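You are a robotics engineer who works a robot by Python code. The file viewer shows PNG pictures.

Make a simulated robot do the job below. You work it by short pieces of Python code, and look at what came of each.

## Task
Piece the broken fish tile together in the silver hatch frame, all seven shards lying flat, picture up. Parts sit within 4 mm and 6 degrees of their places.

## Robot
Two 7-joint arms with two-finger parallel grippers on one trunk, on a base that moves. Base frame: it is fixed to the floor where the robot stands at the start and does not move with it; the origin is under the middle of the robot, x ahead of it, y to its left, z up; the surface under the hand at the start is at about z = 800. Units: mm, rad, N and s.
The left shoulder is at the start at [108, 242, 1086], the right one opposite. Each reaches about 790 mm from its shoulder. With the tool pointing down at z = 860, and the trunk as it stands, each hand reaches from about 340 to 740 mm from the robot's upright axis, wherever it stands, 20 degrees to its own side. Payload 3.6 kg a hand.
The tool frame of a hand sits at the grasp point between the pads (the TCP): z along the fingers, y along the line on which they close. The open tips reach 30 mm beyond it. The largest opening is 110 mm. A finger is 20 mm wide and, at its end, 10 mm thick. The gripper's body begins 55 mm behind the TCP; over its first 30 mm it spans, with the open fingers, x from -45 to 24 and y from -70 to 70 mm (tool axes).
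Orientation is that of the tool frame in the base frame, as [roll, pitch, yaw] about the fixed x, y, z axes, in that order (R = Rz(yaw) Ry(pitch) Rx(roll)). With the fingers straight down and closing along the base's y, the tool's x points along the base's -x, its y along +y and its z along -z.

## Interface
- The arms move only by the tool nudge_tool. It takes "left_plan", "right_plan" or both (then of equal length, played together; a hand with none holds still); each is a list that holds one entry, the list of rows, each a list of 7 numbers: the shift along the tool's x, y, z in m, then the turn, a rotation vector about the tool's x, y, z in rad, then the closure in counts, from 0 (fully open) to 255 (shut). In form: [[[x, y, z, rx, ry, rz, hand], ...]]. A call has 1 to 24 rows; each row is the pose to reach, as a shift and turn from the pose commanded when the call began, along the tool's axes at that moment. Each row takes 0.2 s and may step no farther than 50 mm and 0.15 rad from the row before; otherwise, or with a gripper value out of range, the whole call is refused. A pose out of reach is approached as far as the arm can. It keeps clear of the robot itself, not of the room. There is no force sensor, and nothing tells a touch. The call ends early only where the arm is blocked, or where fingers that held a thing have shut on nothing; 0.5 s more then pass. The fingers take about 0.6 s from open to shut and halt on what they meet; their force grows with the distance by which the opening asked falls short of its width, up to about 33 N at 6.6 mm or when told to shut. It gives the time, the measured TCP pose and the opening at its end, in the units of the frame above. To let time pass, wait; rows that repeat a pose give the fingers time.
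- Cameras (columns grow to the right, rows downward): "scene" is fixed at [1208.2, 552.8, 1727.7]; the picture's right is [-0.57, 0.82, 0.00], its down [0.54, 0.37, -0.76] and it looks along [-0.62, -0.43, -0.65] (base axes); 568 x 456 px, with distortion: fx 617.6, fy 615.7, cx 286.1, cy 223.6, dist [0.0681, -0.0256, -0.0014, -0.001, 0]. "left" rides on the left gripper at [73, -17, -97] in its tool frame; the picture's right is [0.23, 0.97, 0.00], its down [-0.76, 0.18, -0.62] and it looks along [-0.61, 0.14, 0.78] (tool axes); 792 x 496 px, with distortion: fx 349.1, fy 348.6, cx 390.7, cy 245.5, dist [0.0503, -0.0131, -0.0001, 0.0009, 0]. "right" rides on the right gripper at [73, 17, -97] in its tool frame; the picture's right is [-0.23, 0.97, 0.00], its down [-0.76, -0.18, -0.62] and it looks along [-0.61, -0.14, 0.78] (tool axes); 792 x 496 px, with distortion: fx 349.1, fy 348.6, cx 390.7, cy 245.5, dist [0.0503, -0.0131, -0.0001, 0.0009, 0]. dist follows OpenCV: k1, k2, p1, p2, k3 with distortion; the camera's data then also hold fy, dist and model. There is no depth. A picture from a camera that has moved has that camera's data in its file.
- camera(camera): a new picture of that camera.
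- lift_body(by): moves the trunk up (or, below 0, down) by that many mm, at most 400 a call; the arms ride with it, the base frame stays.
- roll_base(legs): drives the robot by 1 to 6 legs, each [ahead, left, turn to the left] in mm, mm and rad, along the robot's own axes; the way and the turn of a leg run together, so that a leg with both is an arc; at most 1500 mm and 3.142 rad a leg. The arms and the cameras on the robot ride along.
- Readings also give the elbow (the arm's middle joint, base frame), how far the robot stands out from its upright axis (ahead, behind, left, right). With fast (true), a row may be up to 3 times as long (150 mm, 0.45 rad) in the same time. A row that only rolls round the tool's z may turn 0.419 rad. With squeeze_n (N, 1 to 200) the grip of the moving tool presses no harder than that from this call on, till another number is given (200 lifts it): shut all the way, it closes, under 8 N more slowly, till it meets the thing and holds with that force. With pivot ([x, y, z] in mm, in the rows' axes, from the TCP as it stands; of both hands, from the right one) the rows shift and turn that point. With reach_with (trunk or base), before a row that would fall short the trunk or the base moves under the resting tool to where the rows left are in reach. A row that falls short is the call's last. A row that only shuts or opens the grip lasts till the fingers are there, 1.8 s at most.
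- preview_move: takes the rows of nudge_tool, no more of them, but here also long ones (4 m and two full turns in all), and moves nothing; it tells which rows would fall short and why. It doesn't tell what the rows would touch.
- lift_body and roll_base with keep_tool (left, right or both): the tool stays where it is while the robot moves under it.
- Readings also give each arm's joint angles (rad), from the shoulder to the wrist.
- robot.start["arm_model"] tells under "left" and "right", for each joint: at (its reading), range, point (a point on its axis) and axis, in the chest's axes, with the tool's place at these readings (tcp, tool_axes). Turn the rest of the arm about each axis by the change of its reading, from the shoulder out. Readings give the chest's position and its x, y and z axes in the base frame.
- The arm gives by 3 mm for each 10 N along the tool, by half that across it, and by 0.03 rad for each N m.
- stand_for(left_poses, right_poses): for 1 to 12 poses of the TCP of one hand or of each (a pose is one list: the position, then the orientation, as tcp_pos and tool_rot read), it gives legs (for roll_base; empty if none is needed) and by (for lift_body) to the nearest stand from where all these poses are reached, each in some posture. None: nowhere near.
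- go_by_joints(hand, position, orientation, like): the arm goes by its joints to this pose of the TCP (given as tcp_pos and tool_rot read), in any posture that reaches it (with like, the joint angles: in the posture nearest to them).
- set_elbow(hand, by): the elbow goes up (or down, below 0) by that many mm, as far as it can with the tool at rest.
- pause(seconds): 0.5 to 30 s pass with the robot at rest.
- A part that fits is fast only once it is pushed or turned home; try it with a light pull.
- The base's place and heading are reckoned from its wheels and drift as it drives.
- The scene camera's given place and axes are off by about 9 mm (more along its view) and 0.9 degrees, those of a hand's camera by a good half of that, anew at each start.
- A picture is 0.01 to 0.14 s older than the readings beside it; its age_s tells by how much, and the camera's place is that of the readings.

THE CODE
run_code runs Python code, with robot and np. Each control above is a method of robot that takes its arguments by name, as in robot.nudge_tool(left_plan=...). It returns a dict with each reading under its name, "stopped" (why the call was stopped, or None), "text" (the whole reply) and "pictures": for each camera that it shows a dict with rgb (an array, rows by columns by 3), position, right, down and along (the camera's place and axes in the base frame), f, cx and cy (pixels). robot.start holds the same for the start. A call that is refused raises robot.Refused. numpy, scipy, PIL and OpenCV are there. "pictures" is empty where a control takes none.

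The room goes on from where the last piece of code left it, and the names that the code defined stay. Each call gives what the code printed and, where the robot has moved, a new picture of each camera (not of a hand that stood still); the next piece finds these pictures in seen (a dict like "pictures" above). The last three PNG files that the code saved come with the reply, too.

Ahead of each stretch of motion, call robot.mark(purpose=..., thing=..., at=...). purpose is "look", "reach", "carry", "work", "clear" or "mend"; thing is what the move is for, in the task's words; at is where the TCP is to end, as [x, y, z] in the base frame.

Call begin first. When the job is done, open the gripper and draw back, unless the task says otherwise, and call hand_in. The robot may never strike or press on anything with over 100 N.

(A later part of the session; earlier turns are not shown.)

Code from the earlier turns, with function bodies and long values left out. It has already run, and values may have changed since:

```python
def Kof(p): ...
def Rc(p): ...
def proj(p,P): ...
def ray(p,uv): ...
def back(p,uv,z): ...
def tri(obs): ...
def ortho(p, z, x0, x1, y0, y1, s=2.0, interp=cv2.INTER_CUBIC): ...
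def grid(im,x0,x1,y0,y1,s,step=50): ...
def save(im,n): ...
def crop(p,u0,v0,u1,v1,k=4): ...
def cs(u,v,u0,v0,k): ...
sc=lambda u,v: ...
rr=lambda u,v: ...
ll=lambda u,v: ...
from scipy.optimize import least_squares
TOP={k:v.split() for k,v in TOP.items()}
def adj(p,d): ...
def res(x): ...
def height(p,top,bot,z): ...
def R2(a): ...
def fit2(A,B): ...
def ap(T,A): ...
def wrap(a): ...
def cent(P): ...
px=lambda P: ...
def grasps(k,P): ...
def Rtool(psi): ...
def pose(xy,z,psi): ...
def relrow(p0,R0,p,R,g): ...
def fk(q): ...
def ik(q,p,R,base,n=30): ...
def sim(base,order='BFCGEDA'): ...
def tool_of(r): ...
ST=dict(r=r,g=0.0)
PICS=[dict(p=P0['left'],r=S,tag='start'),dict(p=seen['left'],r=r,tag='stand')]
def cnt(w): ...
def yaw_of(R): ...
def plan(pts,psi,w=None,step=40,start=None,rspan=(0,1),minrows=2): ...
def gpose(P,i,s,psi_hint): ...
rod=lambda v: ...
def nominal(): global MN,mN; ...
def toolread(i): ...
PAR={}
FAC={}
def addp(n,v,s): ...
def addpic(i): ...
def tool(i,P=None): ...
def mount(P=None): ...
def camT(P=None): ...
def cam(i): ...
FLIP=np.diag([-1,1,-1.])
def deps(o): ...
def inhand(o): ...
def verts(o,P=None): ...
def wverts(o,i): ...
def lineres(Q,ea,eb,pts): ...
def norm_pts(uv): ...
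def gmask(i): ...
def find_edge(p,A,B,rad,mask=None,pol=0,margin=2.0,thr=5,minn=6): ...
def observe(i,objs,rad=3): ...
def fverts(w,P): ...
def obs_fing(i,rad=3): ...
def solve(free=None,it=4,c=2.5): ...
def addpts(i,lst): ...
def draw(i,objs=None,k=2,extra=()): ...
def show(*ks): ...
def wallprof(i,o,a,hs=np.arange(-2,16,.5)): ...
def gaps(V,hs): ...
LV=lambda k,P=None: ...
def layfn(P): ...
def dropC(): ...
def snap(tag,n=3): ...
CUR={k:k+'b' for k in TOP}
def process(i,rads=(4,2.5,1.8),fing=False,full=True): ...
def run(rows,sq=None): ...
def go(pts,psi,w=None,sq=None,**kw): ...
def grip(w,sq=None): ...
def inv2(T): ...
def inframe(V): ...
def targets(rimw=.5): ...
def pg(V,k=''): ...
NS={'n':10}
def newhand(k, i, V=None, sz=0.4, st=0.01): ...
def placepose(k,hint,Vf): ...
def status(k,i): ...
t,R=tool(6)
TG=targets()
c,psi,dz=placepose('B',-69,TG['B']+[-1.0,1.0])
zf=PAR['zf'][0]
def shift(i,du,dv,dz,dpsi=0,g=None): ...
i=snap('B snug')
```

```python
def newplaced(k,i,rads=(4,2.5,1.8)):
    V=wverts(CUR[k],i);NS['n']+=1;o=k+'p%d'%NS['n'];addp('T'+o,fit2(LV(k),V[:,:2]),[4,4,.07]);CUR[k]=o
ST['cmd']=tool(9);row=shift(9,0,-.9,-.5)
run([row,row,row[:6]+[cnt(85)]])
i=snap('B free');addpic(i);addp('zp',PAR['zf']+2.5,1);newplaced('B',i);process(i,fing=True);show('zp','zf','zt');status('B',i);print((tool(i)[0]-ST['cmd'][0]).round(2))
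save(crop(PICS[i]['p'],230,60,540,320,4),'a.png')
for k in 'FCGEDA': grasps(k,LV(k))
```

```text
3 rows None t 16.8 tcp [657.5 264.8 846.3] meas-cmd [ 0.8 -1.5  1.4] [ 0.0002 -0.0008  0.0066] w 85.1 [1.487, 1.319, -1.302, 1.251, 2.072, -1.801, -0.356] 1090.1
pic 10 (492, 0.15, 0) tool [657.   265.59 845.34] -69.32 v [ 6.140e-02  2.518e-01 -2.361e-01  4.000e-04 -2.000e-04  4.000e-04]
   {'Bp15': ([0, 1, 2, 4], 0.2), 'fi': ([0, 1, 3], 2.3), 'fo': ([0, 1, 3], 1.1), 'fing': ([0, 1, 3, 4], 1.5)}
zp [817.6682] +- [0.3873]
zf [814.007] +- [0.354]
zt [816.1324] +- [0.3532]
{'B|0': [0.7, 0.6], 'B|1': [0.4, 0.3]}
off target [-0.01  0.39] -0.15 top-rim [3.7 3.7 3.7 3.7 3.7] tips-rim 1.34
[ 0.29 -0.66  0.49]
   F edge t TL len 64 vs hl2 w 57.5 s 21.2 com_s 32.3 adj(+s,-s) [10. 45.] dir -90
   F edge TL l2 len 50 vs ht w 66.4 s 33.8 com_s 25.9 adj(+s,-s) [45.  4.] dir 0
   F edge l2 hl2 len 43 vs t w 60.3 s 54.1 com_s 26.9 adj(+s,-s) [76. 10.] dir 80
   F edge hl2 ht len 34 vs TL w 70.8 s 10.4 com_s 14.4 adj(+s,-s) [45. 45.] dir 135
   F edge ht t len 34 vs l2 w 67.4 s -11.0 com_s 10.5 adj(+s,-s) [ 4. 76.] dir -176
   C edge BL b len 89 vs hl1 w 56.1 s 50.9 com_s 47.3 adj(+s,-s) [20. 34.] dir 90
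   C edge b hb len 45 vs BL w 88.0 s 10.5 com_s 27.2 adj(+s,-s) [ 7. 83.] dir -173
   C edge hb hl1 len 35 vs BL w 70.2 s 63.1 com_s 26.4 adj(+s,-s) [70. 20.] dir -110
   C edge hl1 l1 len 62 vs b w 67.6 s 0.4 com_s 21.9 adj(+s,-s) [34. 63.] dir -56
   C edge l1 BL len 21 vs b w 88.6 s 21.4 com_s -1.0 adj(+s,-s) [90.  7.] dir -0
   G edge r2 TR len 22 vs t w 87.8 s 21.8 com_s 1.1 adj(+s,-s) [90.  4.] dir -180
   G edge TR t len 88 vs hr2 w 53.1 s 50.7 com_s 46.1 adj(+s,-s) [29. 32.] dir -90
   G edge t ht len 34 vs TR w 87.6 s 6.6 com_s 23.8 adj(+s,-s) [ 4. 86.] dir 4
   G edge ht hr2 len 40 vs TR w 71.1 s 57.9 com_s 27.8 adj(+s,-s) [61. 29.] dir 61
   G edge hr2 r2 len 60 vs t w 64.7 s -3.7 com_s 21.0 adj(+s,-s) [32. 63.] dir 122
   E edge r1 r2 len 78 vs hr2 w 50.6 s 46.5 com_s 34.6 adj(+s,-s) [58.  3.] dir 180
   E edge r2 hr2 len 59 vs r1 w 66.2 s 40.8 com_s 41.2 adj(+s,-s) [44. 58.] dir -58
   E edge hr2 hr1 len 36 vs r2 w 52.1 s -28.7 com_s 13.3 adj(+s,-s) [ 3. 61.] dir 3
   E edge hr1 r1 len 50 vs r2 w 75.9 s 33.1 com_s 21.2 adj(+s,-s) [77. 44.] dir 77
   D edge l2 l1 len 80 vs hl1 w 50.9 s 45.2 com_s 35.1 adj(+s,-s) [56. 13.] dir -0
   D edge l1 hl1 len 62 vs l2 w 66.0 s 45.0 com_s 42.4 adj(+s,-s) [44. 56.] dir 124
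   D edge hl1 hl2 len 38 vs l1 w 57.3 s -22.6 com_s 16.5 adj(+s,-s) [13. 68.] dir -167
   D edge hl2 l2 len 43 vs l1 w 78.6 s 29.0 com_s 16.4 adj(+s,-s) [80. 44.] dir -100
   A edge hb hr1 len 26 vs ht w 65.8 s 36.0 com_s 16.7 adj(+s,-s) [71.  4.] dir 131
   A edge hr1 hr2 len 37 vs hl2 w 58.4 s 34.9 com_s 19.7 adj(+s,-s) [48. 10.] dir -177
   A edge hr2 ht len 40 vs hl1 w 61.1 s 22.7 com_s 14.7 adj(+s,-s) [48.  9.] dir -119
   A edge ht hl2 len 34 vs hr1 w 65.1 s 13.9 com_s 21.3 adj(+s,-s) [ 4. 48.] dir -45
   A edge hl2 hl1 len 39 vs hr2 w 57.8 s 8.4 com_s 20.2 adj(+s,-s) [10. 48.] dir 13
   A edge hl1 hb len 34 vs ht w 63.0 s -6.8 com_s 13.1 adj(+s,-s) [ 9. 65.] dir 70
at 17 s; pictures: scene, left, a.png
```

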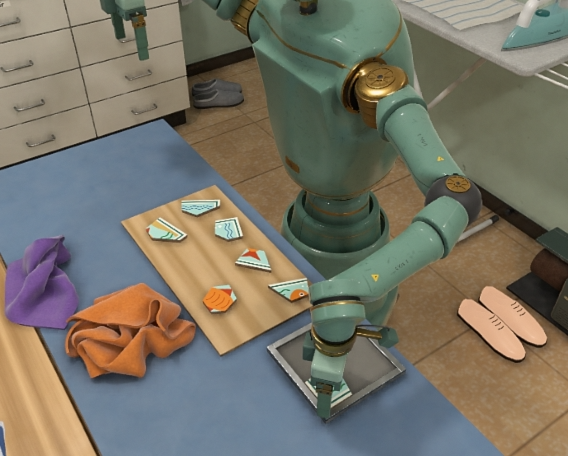

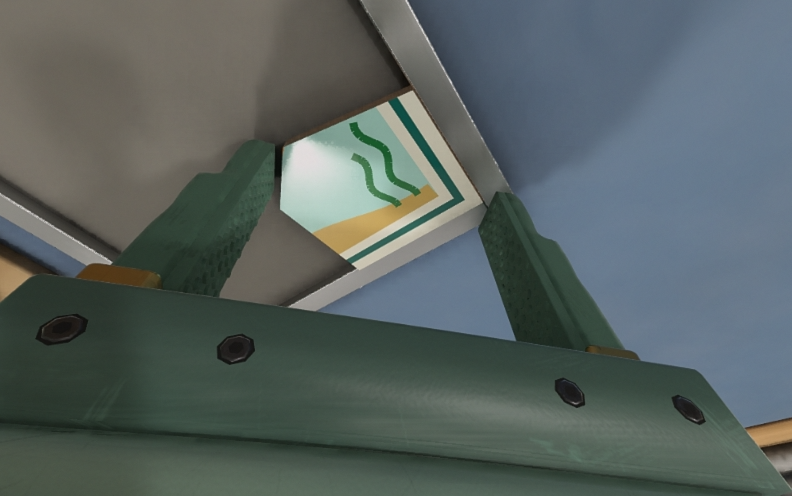

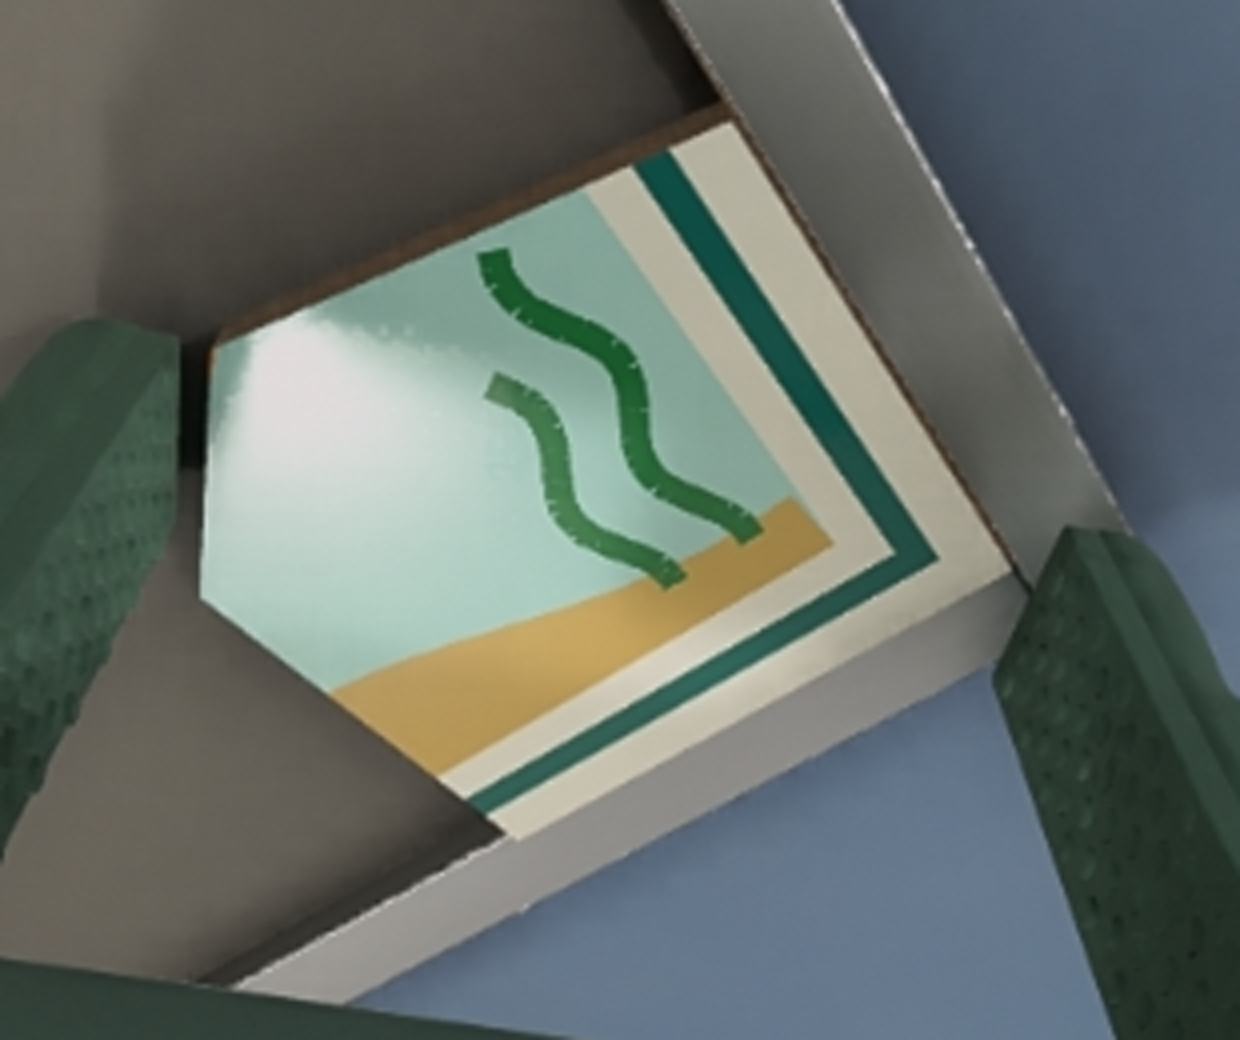

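```python
GR=dict(F=(3,12.5,-85,-66),C=(0,49,-95,68),G=(1,48.5,-52,-111),E=(1,41,0,0),D=(1,44,0,0),A=(3,17,-45,-65))
NAME=dict(F='corner shard with waves and bubbles',C='corner shard with sand and fin',G='long corner shard with waves',E='shard with the tail',D='shard with the head',A='middle shard with the body')
def last(): return len(PICS)-1
def gp(k): return gpose(verts(CUR[k])[:,:2],*GR[k][:3])
def approach(k,up=38):
    c,psi,w=gp(k);t,R=tool(last());zt=PAR['zt'][0];ST['cmd']=(t,R)
    robot.mark(purpose='reach',thing=NAME[k],at=[*map(float,c),float(zt+27)])
    rows=plan([t+[0,0,up],np.r_[c,zt+68],np.r_[c,zt+40]],psi,w+12,start=(t,R),step=46,rspan=(.1,.92))
    for row in rows:
        if -row[2]<.008 and np.hypot(row[0],row[1])<.02: row[6]=ST['g']
    run(rows);ST['psi']=psi
    i=snap(k+' hover');process(i,fing=True);c,psi,w=gp(k);print('to go',(np.r_[c,zt+40]-tool(i)[0]).round(1),round(psi-yaw_of(tool(i)[1]),1));save(draw(i),'a.png')
approach('F')
```

```text
17 rows None t 20.5 tcp [ 428.2 -132.4  855.9] meas-cmd [-0.5 -0.7 -0.2] [-0.001  -0.0007  0.0006] w 81.9 [1.658, 0.693, -1.529, 2.164, 2.059, -1.936, 0.967] 1089.9
pic 11 (526, 0.16, 0) tool [ 427.85 -132.18  856.22] -85.74 v [ 4.461e-01 -4.764e-01  3.450e-02 -8.000e-04 -2.000e-04  4.000e-04]
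   {'Cb': ([0, 4], 0.6), 'Eb': ([0, 3], 0.5), 'Gb': ([0, 4], 0.4), 'Fb': ([0, 1, 2, 3, 4], 0.5), 'board': ([0, 2], 0.4), 'fing': ([0, 1, 3, 4], 0.3)}
to go [ 0.8  0.7 -0.1] -0.1
at 21 s; pictures: scene, left, a.png
```

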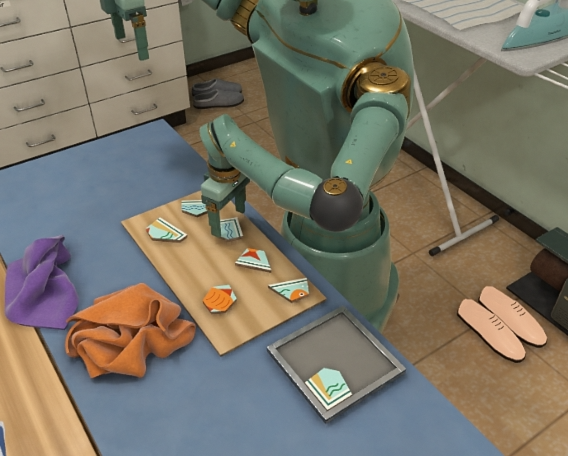

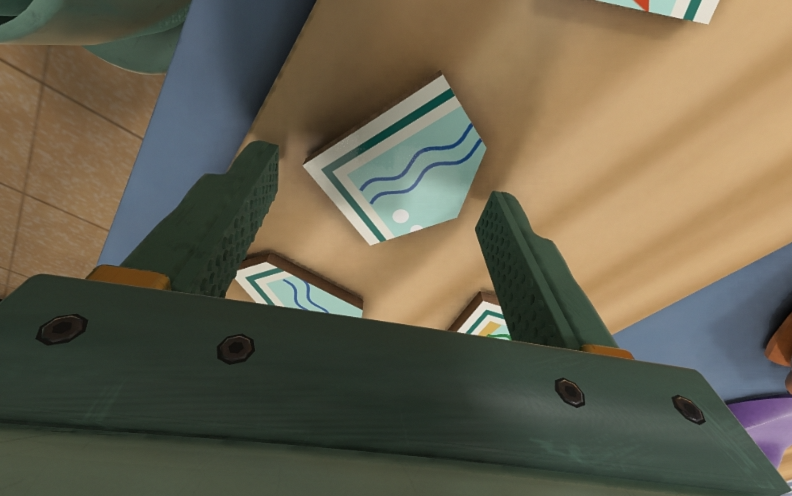

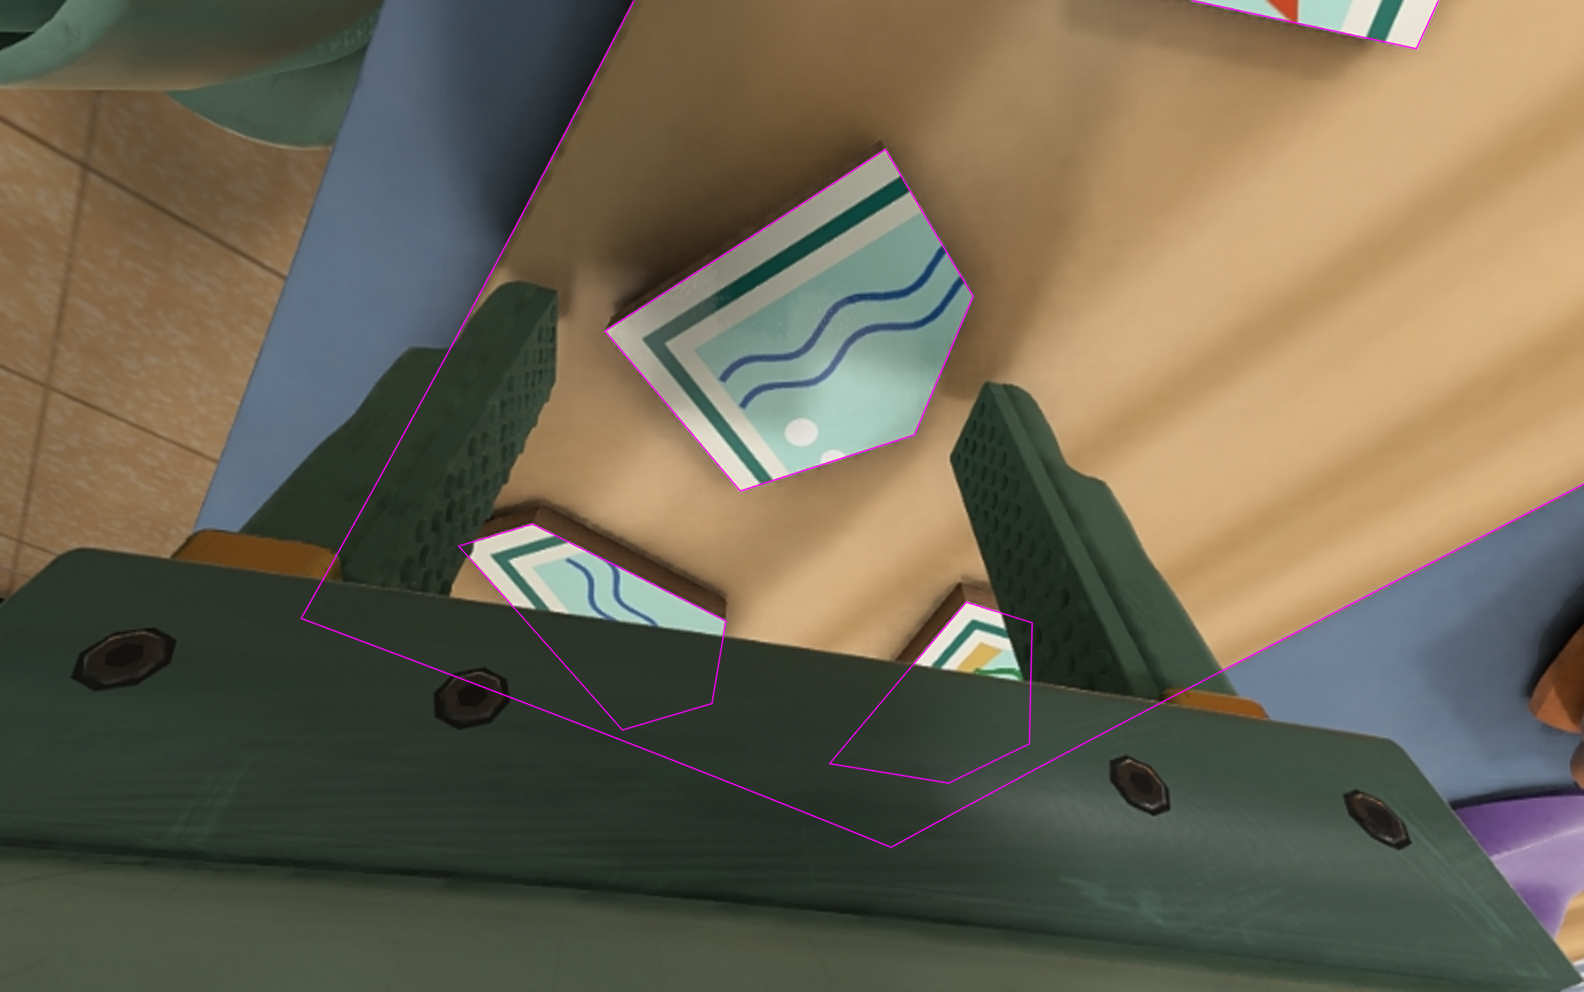

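```python
def close(k):
    grip(0,12);i=snap(k+' grip');NS['n']+=1;o=k+'b%d'%NS['n'];addp('T'+o,PAR['T'+CUR[k]],[5,5,.1]);CUR[k]=o;process(i)
    t,R=tool(i);print(((verts(o)-t)@R).round(1).tolist());save(crop(PICS[i]['p'],230,60,540,320,3),'a.png')
def pick(k,depth=3.0,tol=(-1.0,.7)):
    c,psi,w=gp(k);zg=PAR['zt'][0]+30-depth;ST['cmd']=tool(last())
    go([np.r_[c,zg+.2]],psi,start=ST['cmd'],minrows=3);i=snap(k+' down');process(i,full=False);t,R=tool(i)
    print('err',(t-np.r_[c,zg]).round(2))
    if tol[0]<t[2]-zg<tol[1] and np.linalg.norm(t[:2]-c)<2.5 and len(FAC[(i,CUR[k])][2]['ea'])>=4: close(k);return True
pick('F')
```

```text
3 rows None t 21.6 tcp [ 428.8 -131.5  844.1] meas-cmd [ 0.1 -0.   0.8] [-0.0038 -0.0029 -0.005 ] w 81.9 [1.621, 0.698, -1.532, 2.157, 2.012, -1.923, 0.941] 1090.0
picture still changing
pic 12 None tool [ 429.06 -131.02  843.63] -86.21 v [ 5.285e-01 -4.703e-01 -1.943e-01  9.000e-04  1.000e-04 -1.000e-03]
   {'Eb': ([0, 3], 0.5), 'Fb': ([0, 1, 2, 3, 4], 0.6), 'board': ([0, 2], 0.7)}
err [0.36 0.48 0.55]
1 rows None t 23.2 tcp [ 428.9 -131.8  844.1] meas-cmd [ 0.2 -0.3  0.8] [-0.0039 -0.0009 -0.005 ] w 69.6 [1.623, 0.696, -1.532, 2.155, 2.014, -1.922, 0.939] 1090.0
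pic 13 (560, 0.17, 0) tool [ 428.88 -131.    843.58] -86.19 v [ 0.2905 -0.1931 -0.2272  0.0005  0.0003 -0.0006]
   {'Eb': ([0, 3], 0.2), 'Fb16': ([0, 1, 2, 4], 0.3), 'board': ([0, 2], 0.6)}
[[42.6, 9.5, 27.4], [-2.9, -35.4, 27.5], [-37.5, -0.3, 27.6], [-12.4, 35.2, 27.5], [21.4, 35.0, 27.4]]
at 23 s; pictures: scene, left, a.png
```

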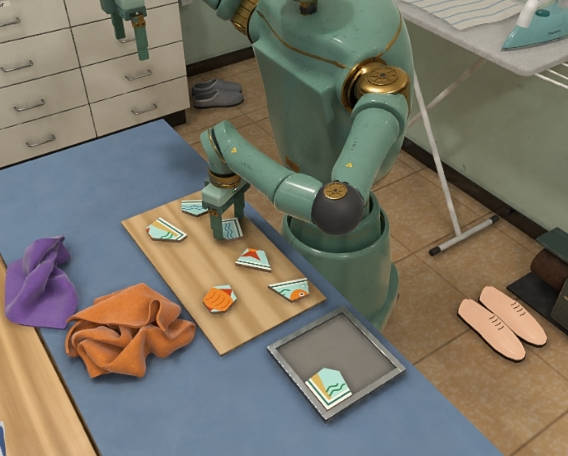

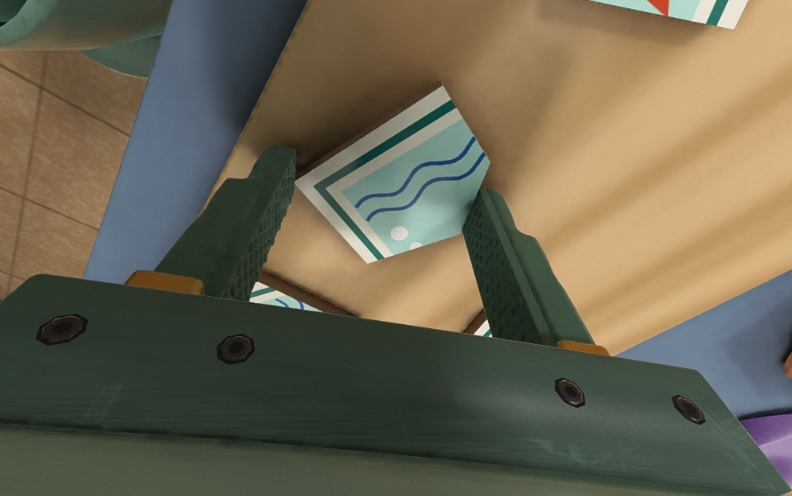

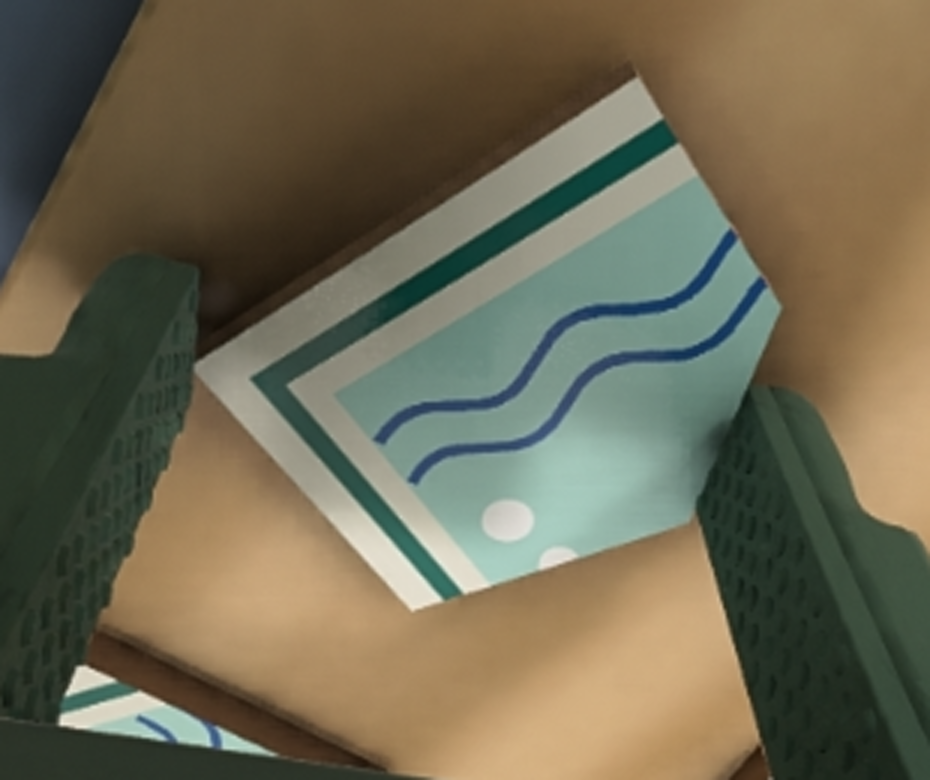

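```python
def look(k,tag,zoom=True):
    i=snap(k+' '+tag);newhand(k,i,sz=.7,st=.04);process(i);print('in hand',PAR['T'+CUR[k]].round(3));status(k,i);print('tool-cmd',(tool(i)[0]-ST['cmd'][0]).round(2))
    save(crop(PICS[i]['p'],200,20,580,330,4) if zoom else draw(i),'a.png');return i
def carry(k,off,above=4,rspan=(.15,.85),via=()):
    global TG
    i=last();TG=targets();newhand(k,i);print('in hand',PAR['T'+CUR[k]].round(3));c,psi,dz=placepose(k,GR[k][3],TG[k]+off);t,R=ST['cmd']=tool(i)
    robot.mark(purpose='carry',thing=NAME[k],at=[*map(float,c),float(PAR['zp'][0]+dz)])
    go([t+[0,0,42],*via,np.r_[c,886],np.r_[c,PAR['zf'][0]+above+8+dz]],psi,start=(t,R),step=38,rspan=rspan)
    return look(k,'over',False)
carry('F',[1.2,-1.2]);show('TF','fs','zf','zp','zt')
```

```text
in hand [ 2.0580e+00  7.2185e+01  2.3640e+00 -2.7495e+01  0.0000e+00  2.0000e-03]
17 rows None t 26.9 tcp [526.4 213.5 853.1] meas-cmd [-1.3  0.1 -0.4] [ 0.003   0.0031 -0.0011] w 69.6 [1.534, 1.653, -1.443, 1.969, 2.049, -1.705, 0.045] 1089.9
pic 14 (598, 0.17, 0) tool [526.77 214.5  853.04] -66.5 v [ 7.918e-01  5.947e-01 -3.611e-01  9.000e-04 -1.000e-04  1.000e-04]
   {'Bp15': ([0, 1, 2, 3, 4], 0.4), 'Fh18': ([0, 1, 2, 4], 0.1), 'fi': ([0, 1, 2, 3], 0.7), 'fo': ([0, 1, 2, 3], 0.9), 'board': ([0, 3], 0.8)}
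in hand [ 2.0680e+00  7.2223e+01  2.3630e+00 -2.7517e+01 -2.0000e-03 -1.0000e-03]
{'F|0': [0.4, 0.3], 'F|1': [2.6, 2.5]}
off target [2.2  0.05] -0.13 top-rim [11.7 11.6 11.3 11.3 11.5] tips-rim 8.99
tool-cmd [-0.91  1.12 -0.43]
TF [593.3833, 239.7634, 1.2039] +- [0.2051, 0.2603, 0.0008]
fs [76.7122, 87.8298] +- [0.0598, 0.0641]
zf [814.0407] +- [0.3139]
zp [817.6105] +- [0.3202]
zt [816.1395] +- [0.3117]
at 27 s; pictures: scene, left, a.png
```

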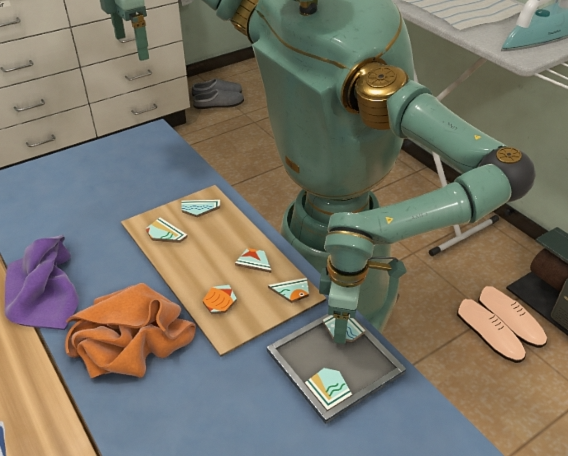

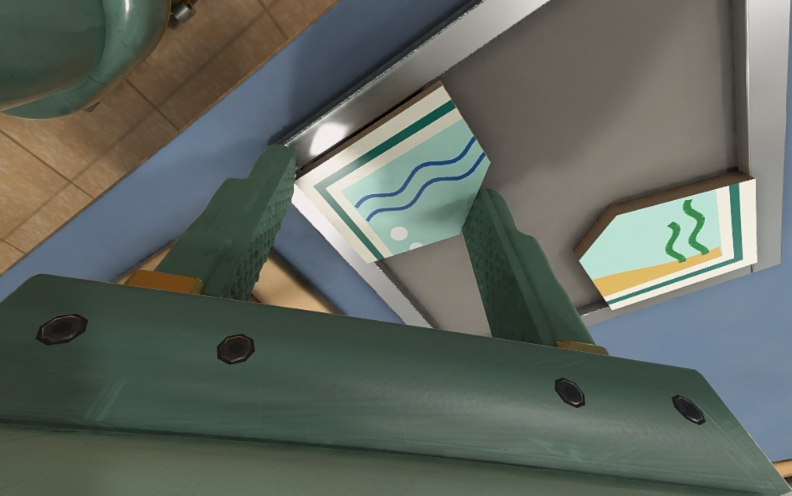

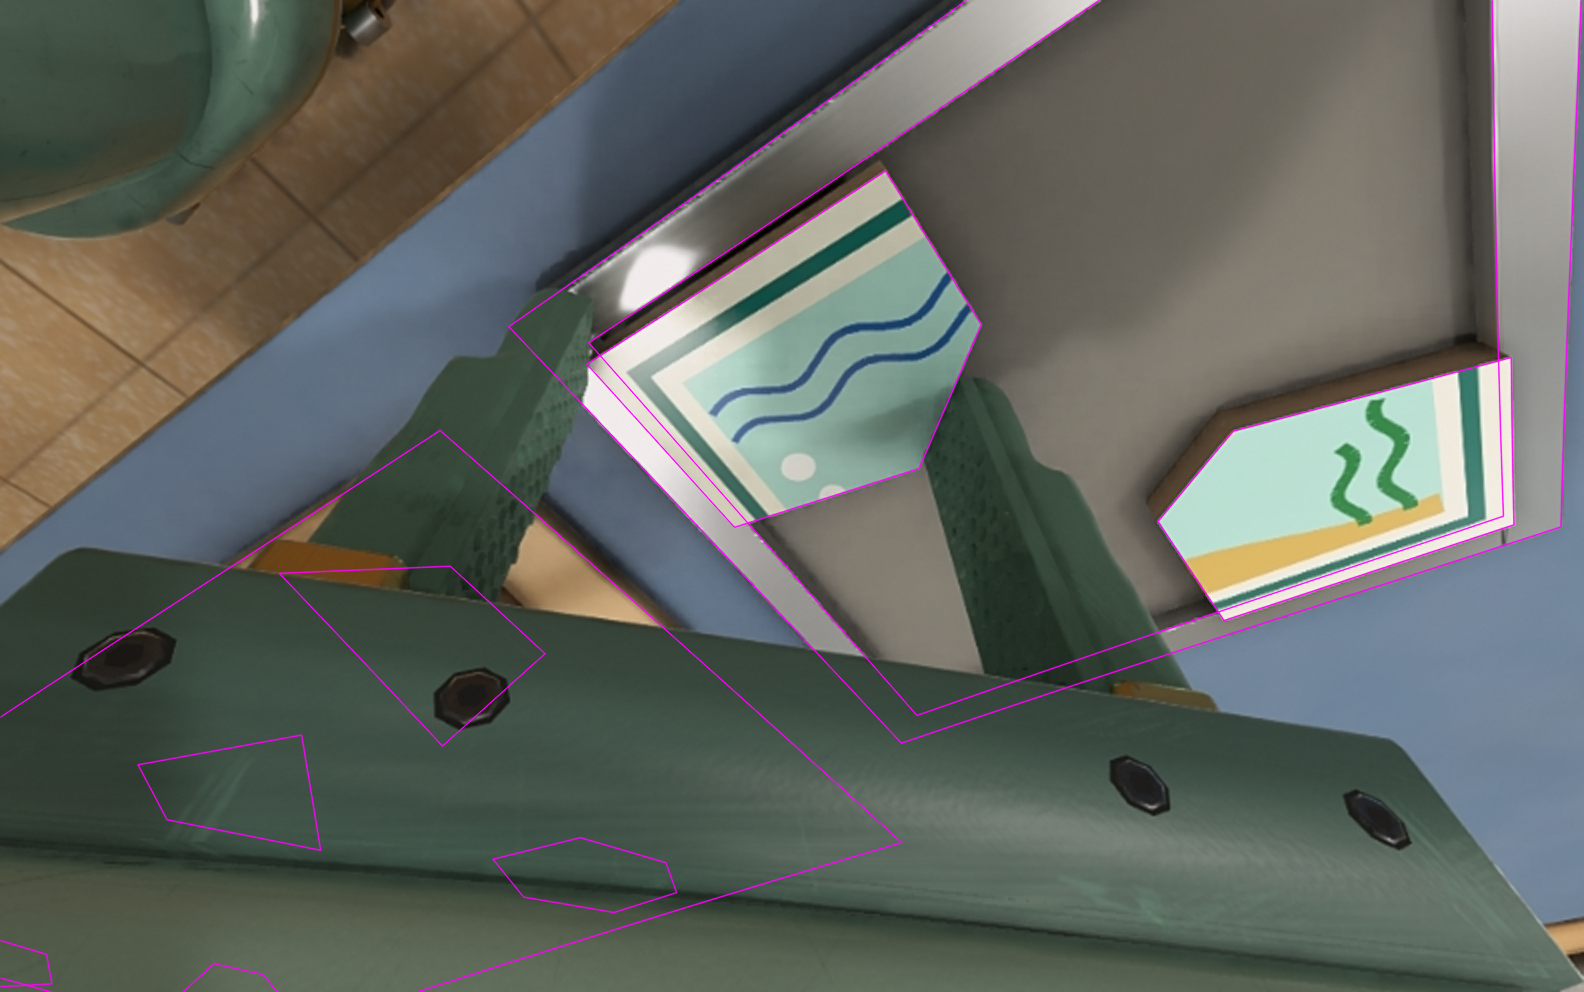

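```python
i=last();ST['cmd']=tool(i)
run([shift(i,-.8,-1.0,-2.2,.13),shift(i,-1.0,-1.0,-6,.13),shift(i,-2.5,.25,-7.2,.13)])
look('F','in')
```

```text
3 rows None t 27.8 tcp [526.8 212.7 844.6] meas-cmd [ 1.2  0.4 -1.2] [-0.0021 -0.0028  0.0009] w 69.6 [1.522, 1.651, -1.456, 1.969, 2.026, -1.672, 0.038] 1089.9
pic 15 (632, 0.17, 0) tool [526.46 213.26 845.84] -66.28 v [-1.399e-01 -1.642e-01  6.833e-01 -2.000e-04  2.000e-04  4.000e-04]
   {'Bp15': ([0, 1, 2, 3, 4], 0.7), 'Fh19': ([0, 1, 2, 4], 0.1), 'fi': ([0, 1, 2, 3], 0.6), 'fo': ([0, 2, 3], 1.2), 'board': ([3], 0.4)}
in hand [ 2.0890e+00  7.2239e+01  2.3630e+00 -2.7540e+01 -2.0000e-03 -2.0000e-03]
{'F|0': [0.5, 0.6], 'F|1': [1.1, 1.2]}
off target [ 0.81 -0.18] 0.12 top-rim [4.3 4.4 4.3 4.2 4.3] tips-rim 1.86
tool-cmd [0.82 1.01 0.01]
at 28 s; pictures: scene, left, a.png
```

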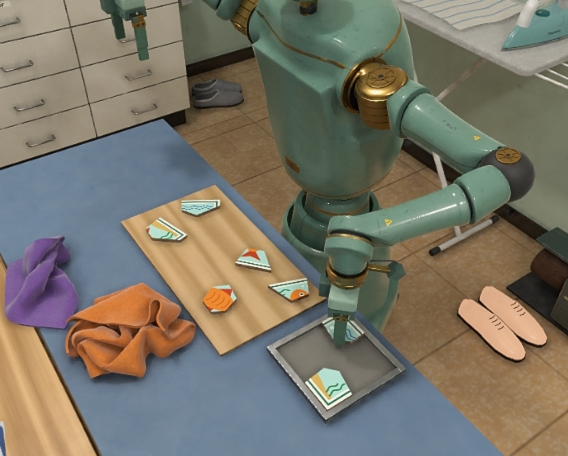

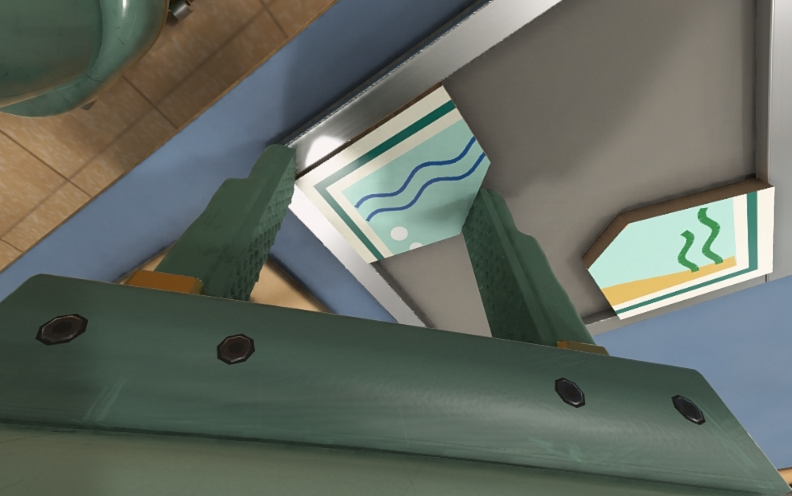

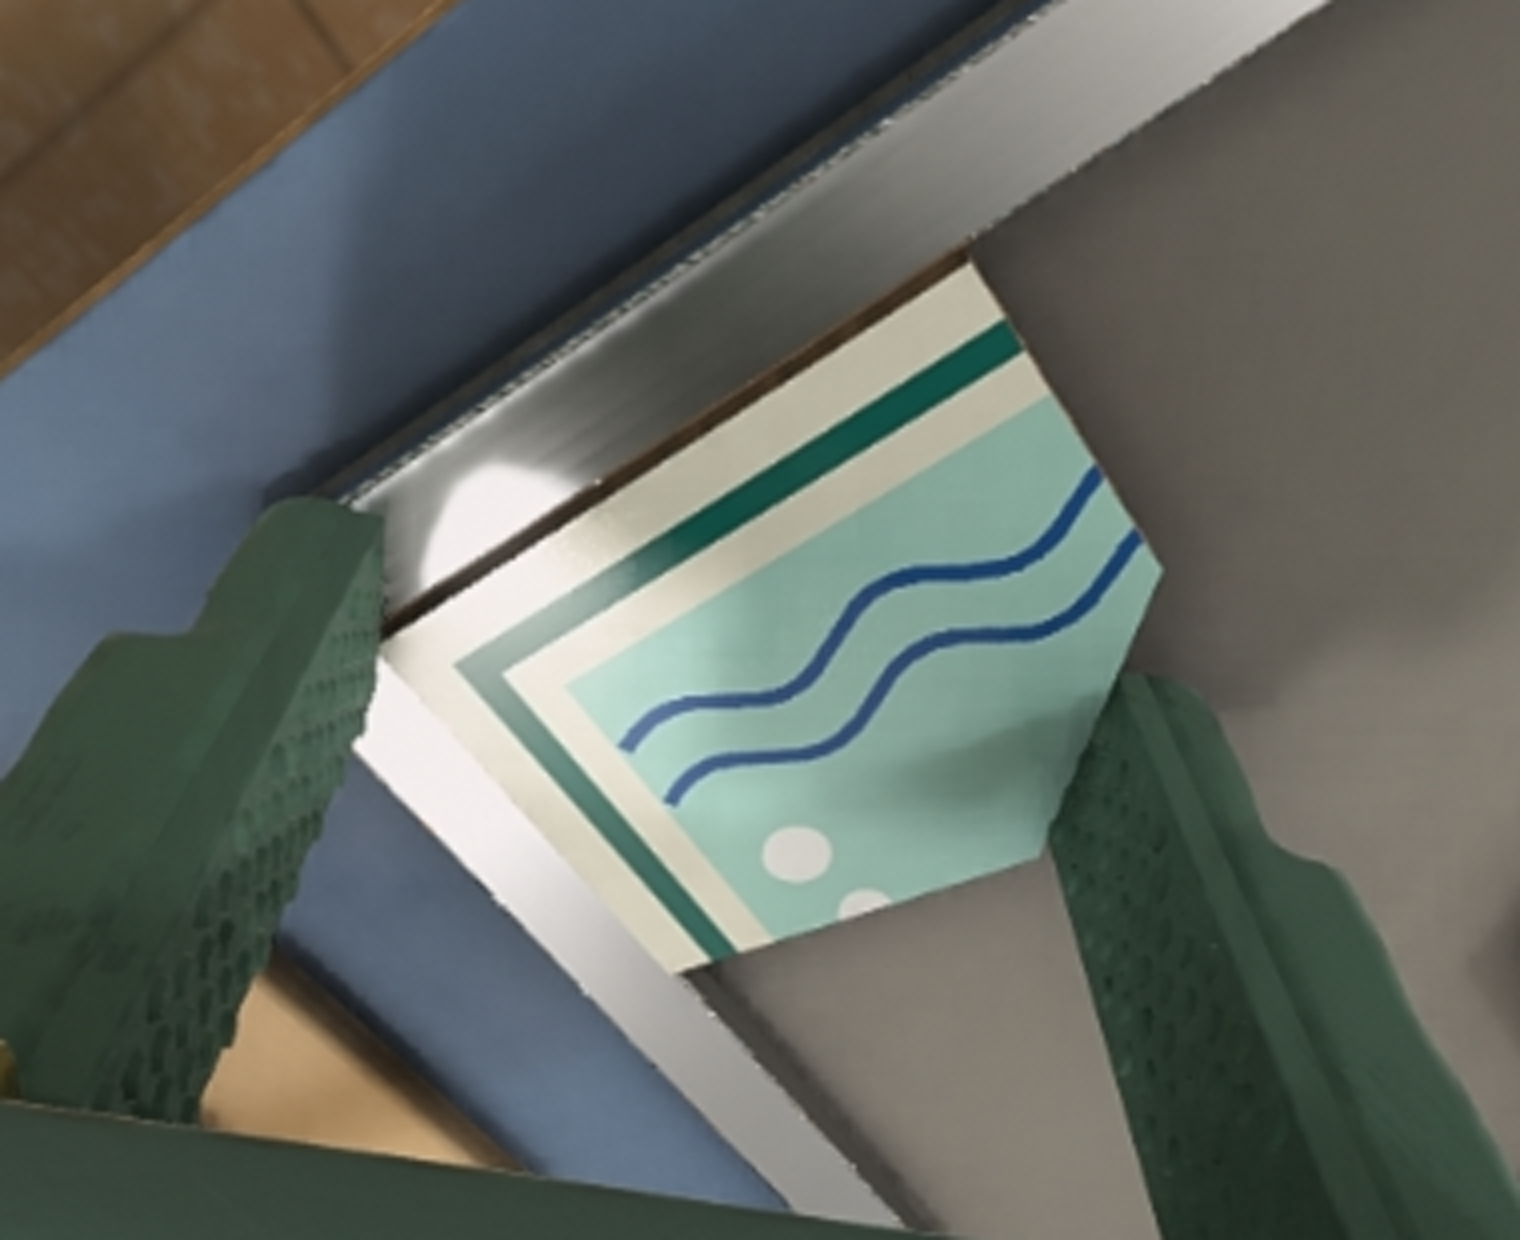

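```python
def release(k,d=None,extra=6.5):
    i=last();ST['cmd']=tool(i);g=cnt(ST['r']['left_grip_width']+extra)
    if d is not None:
        run([shift(i,*d)]);i=look(k,'snug')
    robot.mark(purpose='clear',thing=NAME[k],at=[float(v) for v in tool(i)[0]])
    run([[0.]*6+[g]])
    i=snap(k+' free');addpic(i);newplaced(k,i);process(i);status(k,i);print('tool-cmd',(tool(i)[0]-ST['cmd'][0]).round(2));save(draw(i),'a.png')
release('F',(-.9,.25,-.4))
```

```text
1 rows None t 28.2 tcp [527.  212.6 846. ] meas-cmd [1.1 0.1 0.6] [ 0.0025 -0.0036 -0.0029] w 69.6 [1.522, 1.651, -1.454, 1.974, 2.025, -1.672, 0.044] 1090.4
pic 16 (666, 0.17, 0) tool [526.02 212.42 846.02] -66.35 v [-6.460e-02 -1.990e-01  6.155e-01 -5.000e-04  8.000e-04  1.200e-03]
   {'Bp15': ([0, 1, 2, 3, 4], 0.5), 'Fh20': ([0, 1, 2, 4], 0.1), 'fi': ([0, 1, 2, 3], 0.8), 'fo': ([0, 2, 3], 1.0), 'board': ([3], 0.1)}
in hand [ 2.0650e+00  7.2262e+01  2.3630e+00 -2.7514e+01 -2.0000e-03  0.0000e+00]
{'F|0': [0.4, 0.6], 'F|1': [0.1, 0.2]}
off target [-0.15 -0.15] 0.09 top-rim [4.7 4.6 4.5 4.6 4.6] tips-rim 2.09
tool-cmd [ 0.11 -0.09  0.58]
1 rows None t 28.5 tcp [526.  211.7 846. ] meas-cmd [ 0.1 -0.8  0.6] [ 0.0025 -0.0036 -0.0029] w 76.6 [1.52, 1.651, -1.456, 1.976, 2.021, -1.669, 0.044] 1090.5
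pic 17 (698, 0.18, 0) tool [525.52 211.88 845.7 ] -66.42 v [-1.686e-01 -1.317e-01  2.407e-01  2.000e-04  1.000e-04  1.000e-04]
   {'Bp15': ([0, 1, 2, 3, 4], 0.3), 'Fp21': ([0, 2, 4], 0.7), 'fi': ([0, 1, 2, 3], 1.8), 'fo': ([0, 2, 3], 0.8), 'board': ([3], 0.3)}
{'F|0': [0.7, 0.5], 'F|1': [0.3, 0.1]}
off target [-0.09 -0.24] -0.24 top-rim [3.5 3.5 3.5 3.5 3.5] tips-rim 1.81
tool-cmd [-0.38 -0.63  0.26]
at 29 s; pictures: scene, left, a.png
```

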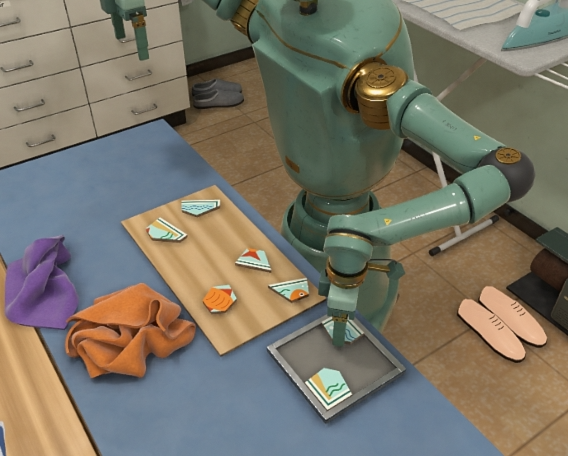

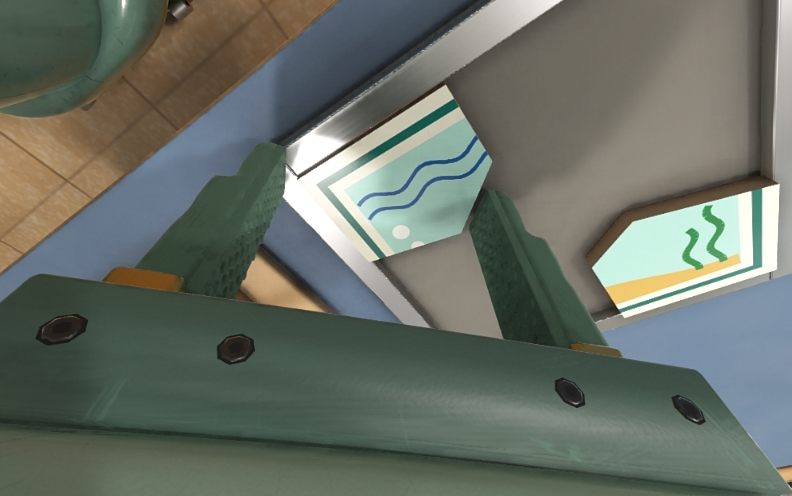

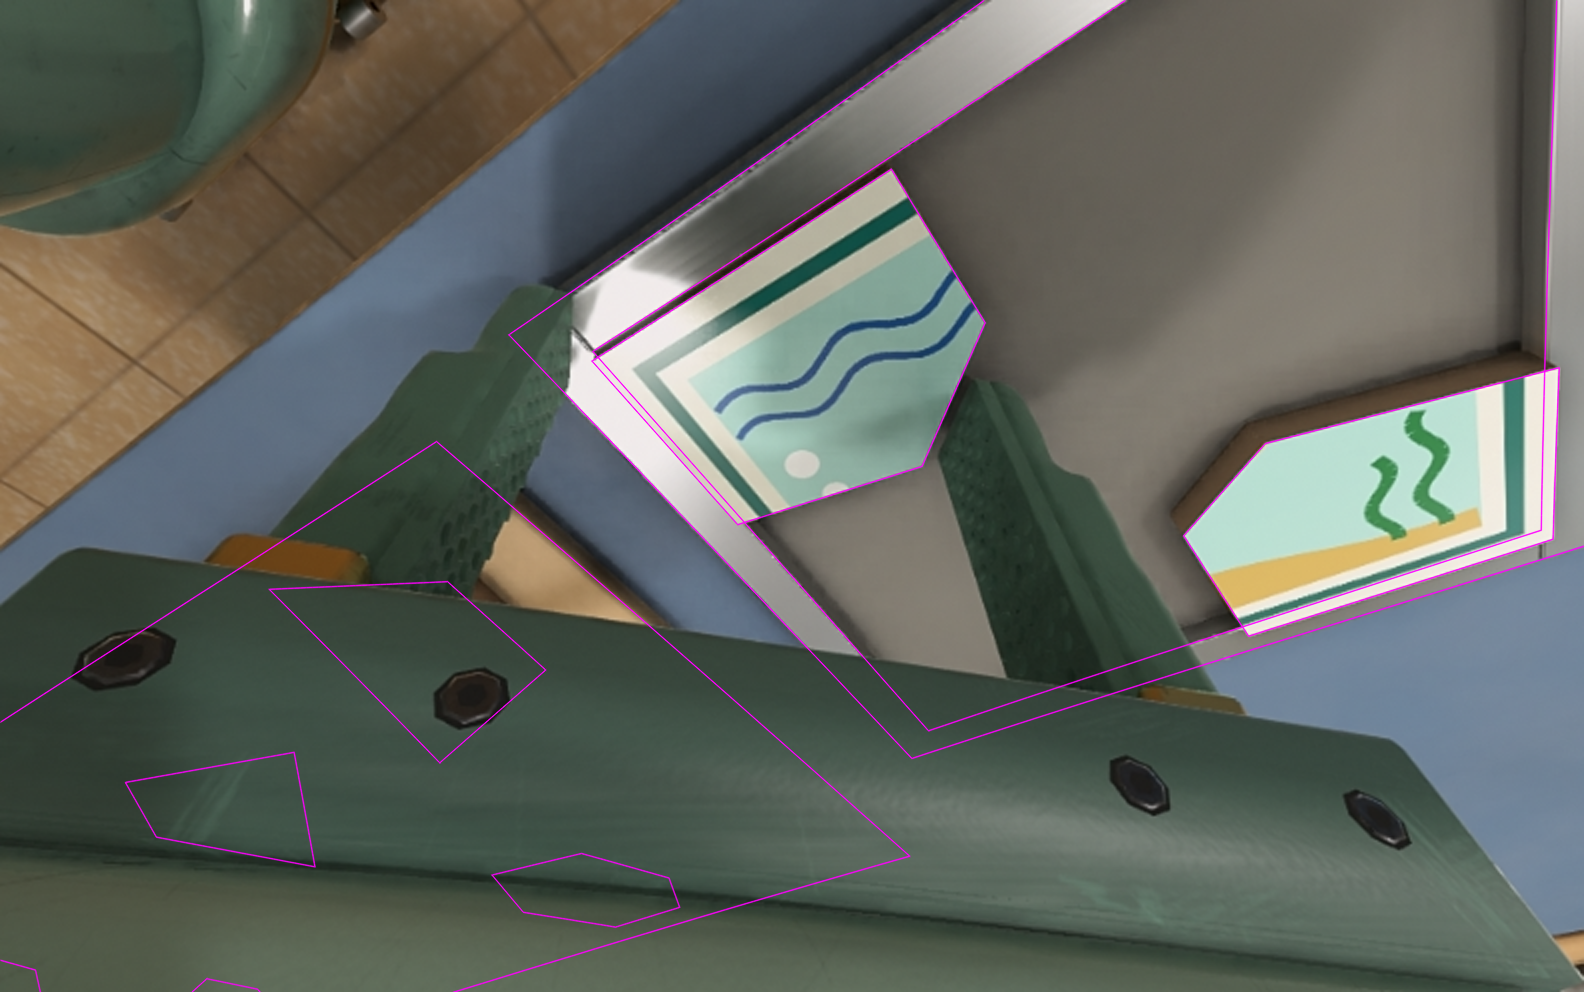

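```python
approach('C')
```

```text
17 rows None t 32.3 tcp [ 524.1 -241.5  857.3] meas-cmd [ 0.1 -1.6  1.2] [ 0.0031  0.0013 -0.0001] w 67.3 [1.676, 0.347, -1.48, 1.511, 2.072, -1.958, 0.494] 1089.5
pic 18 (728, 0.18, 0) tool [ 523.96 -240.74  857.8 ] -95.66 v [ 1.127e-01  4.131e-01 -2.994e-01 -5.000e-04 -2.000e-04  0.000e+00]
   {'Cb': ([0, 1, 2, 3, 4], 0.6), 'Gb': ([1, 2, 3, 4], 0.4), 'board': ([1, 2], 0.4), 'fing': ([0, 1, 3, 4], 1.2)}
to go [ 0.   0.8 -1.7] -0.1
at 32 s; pictures: scene, left, a.png
```

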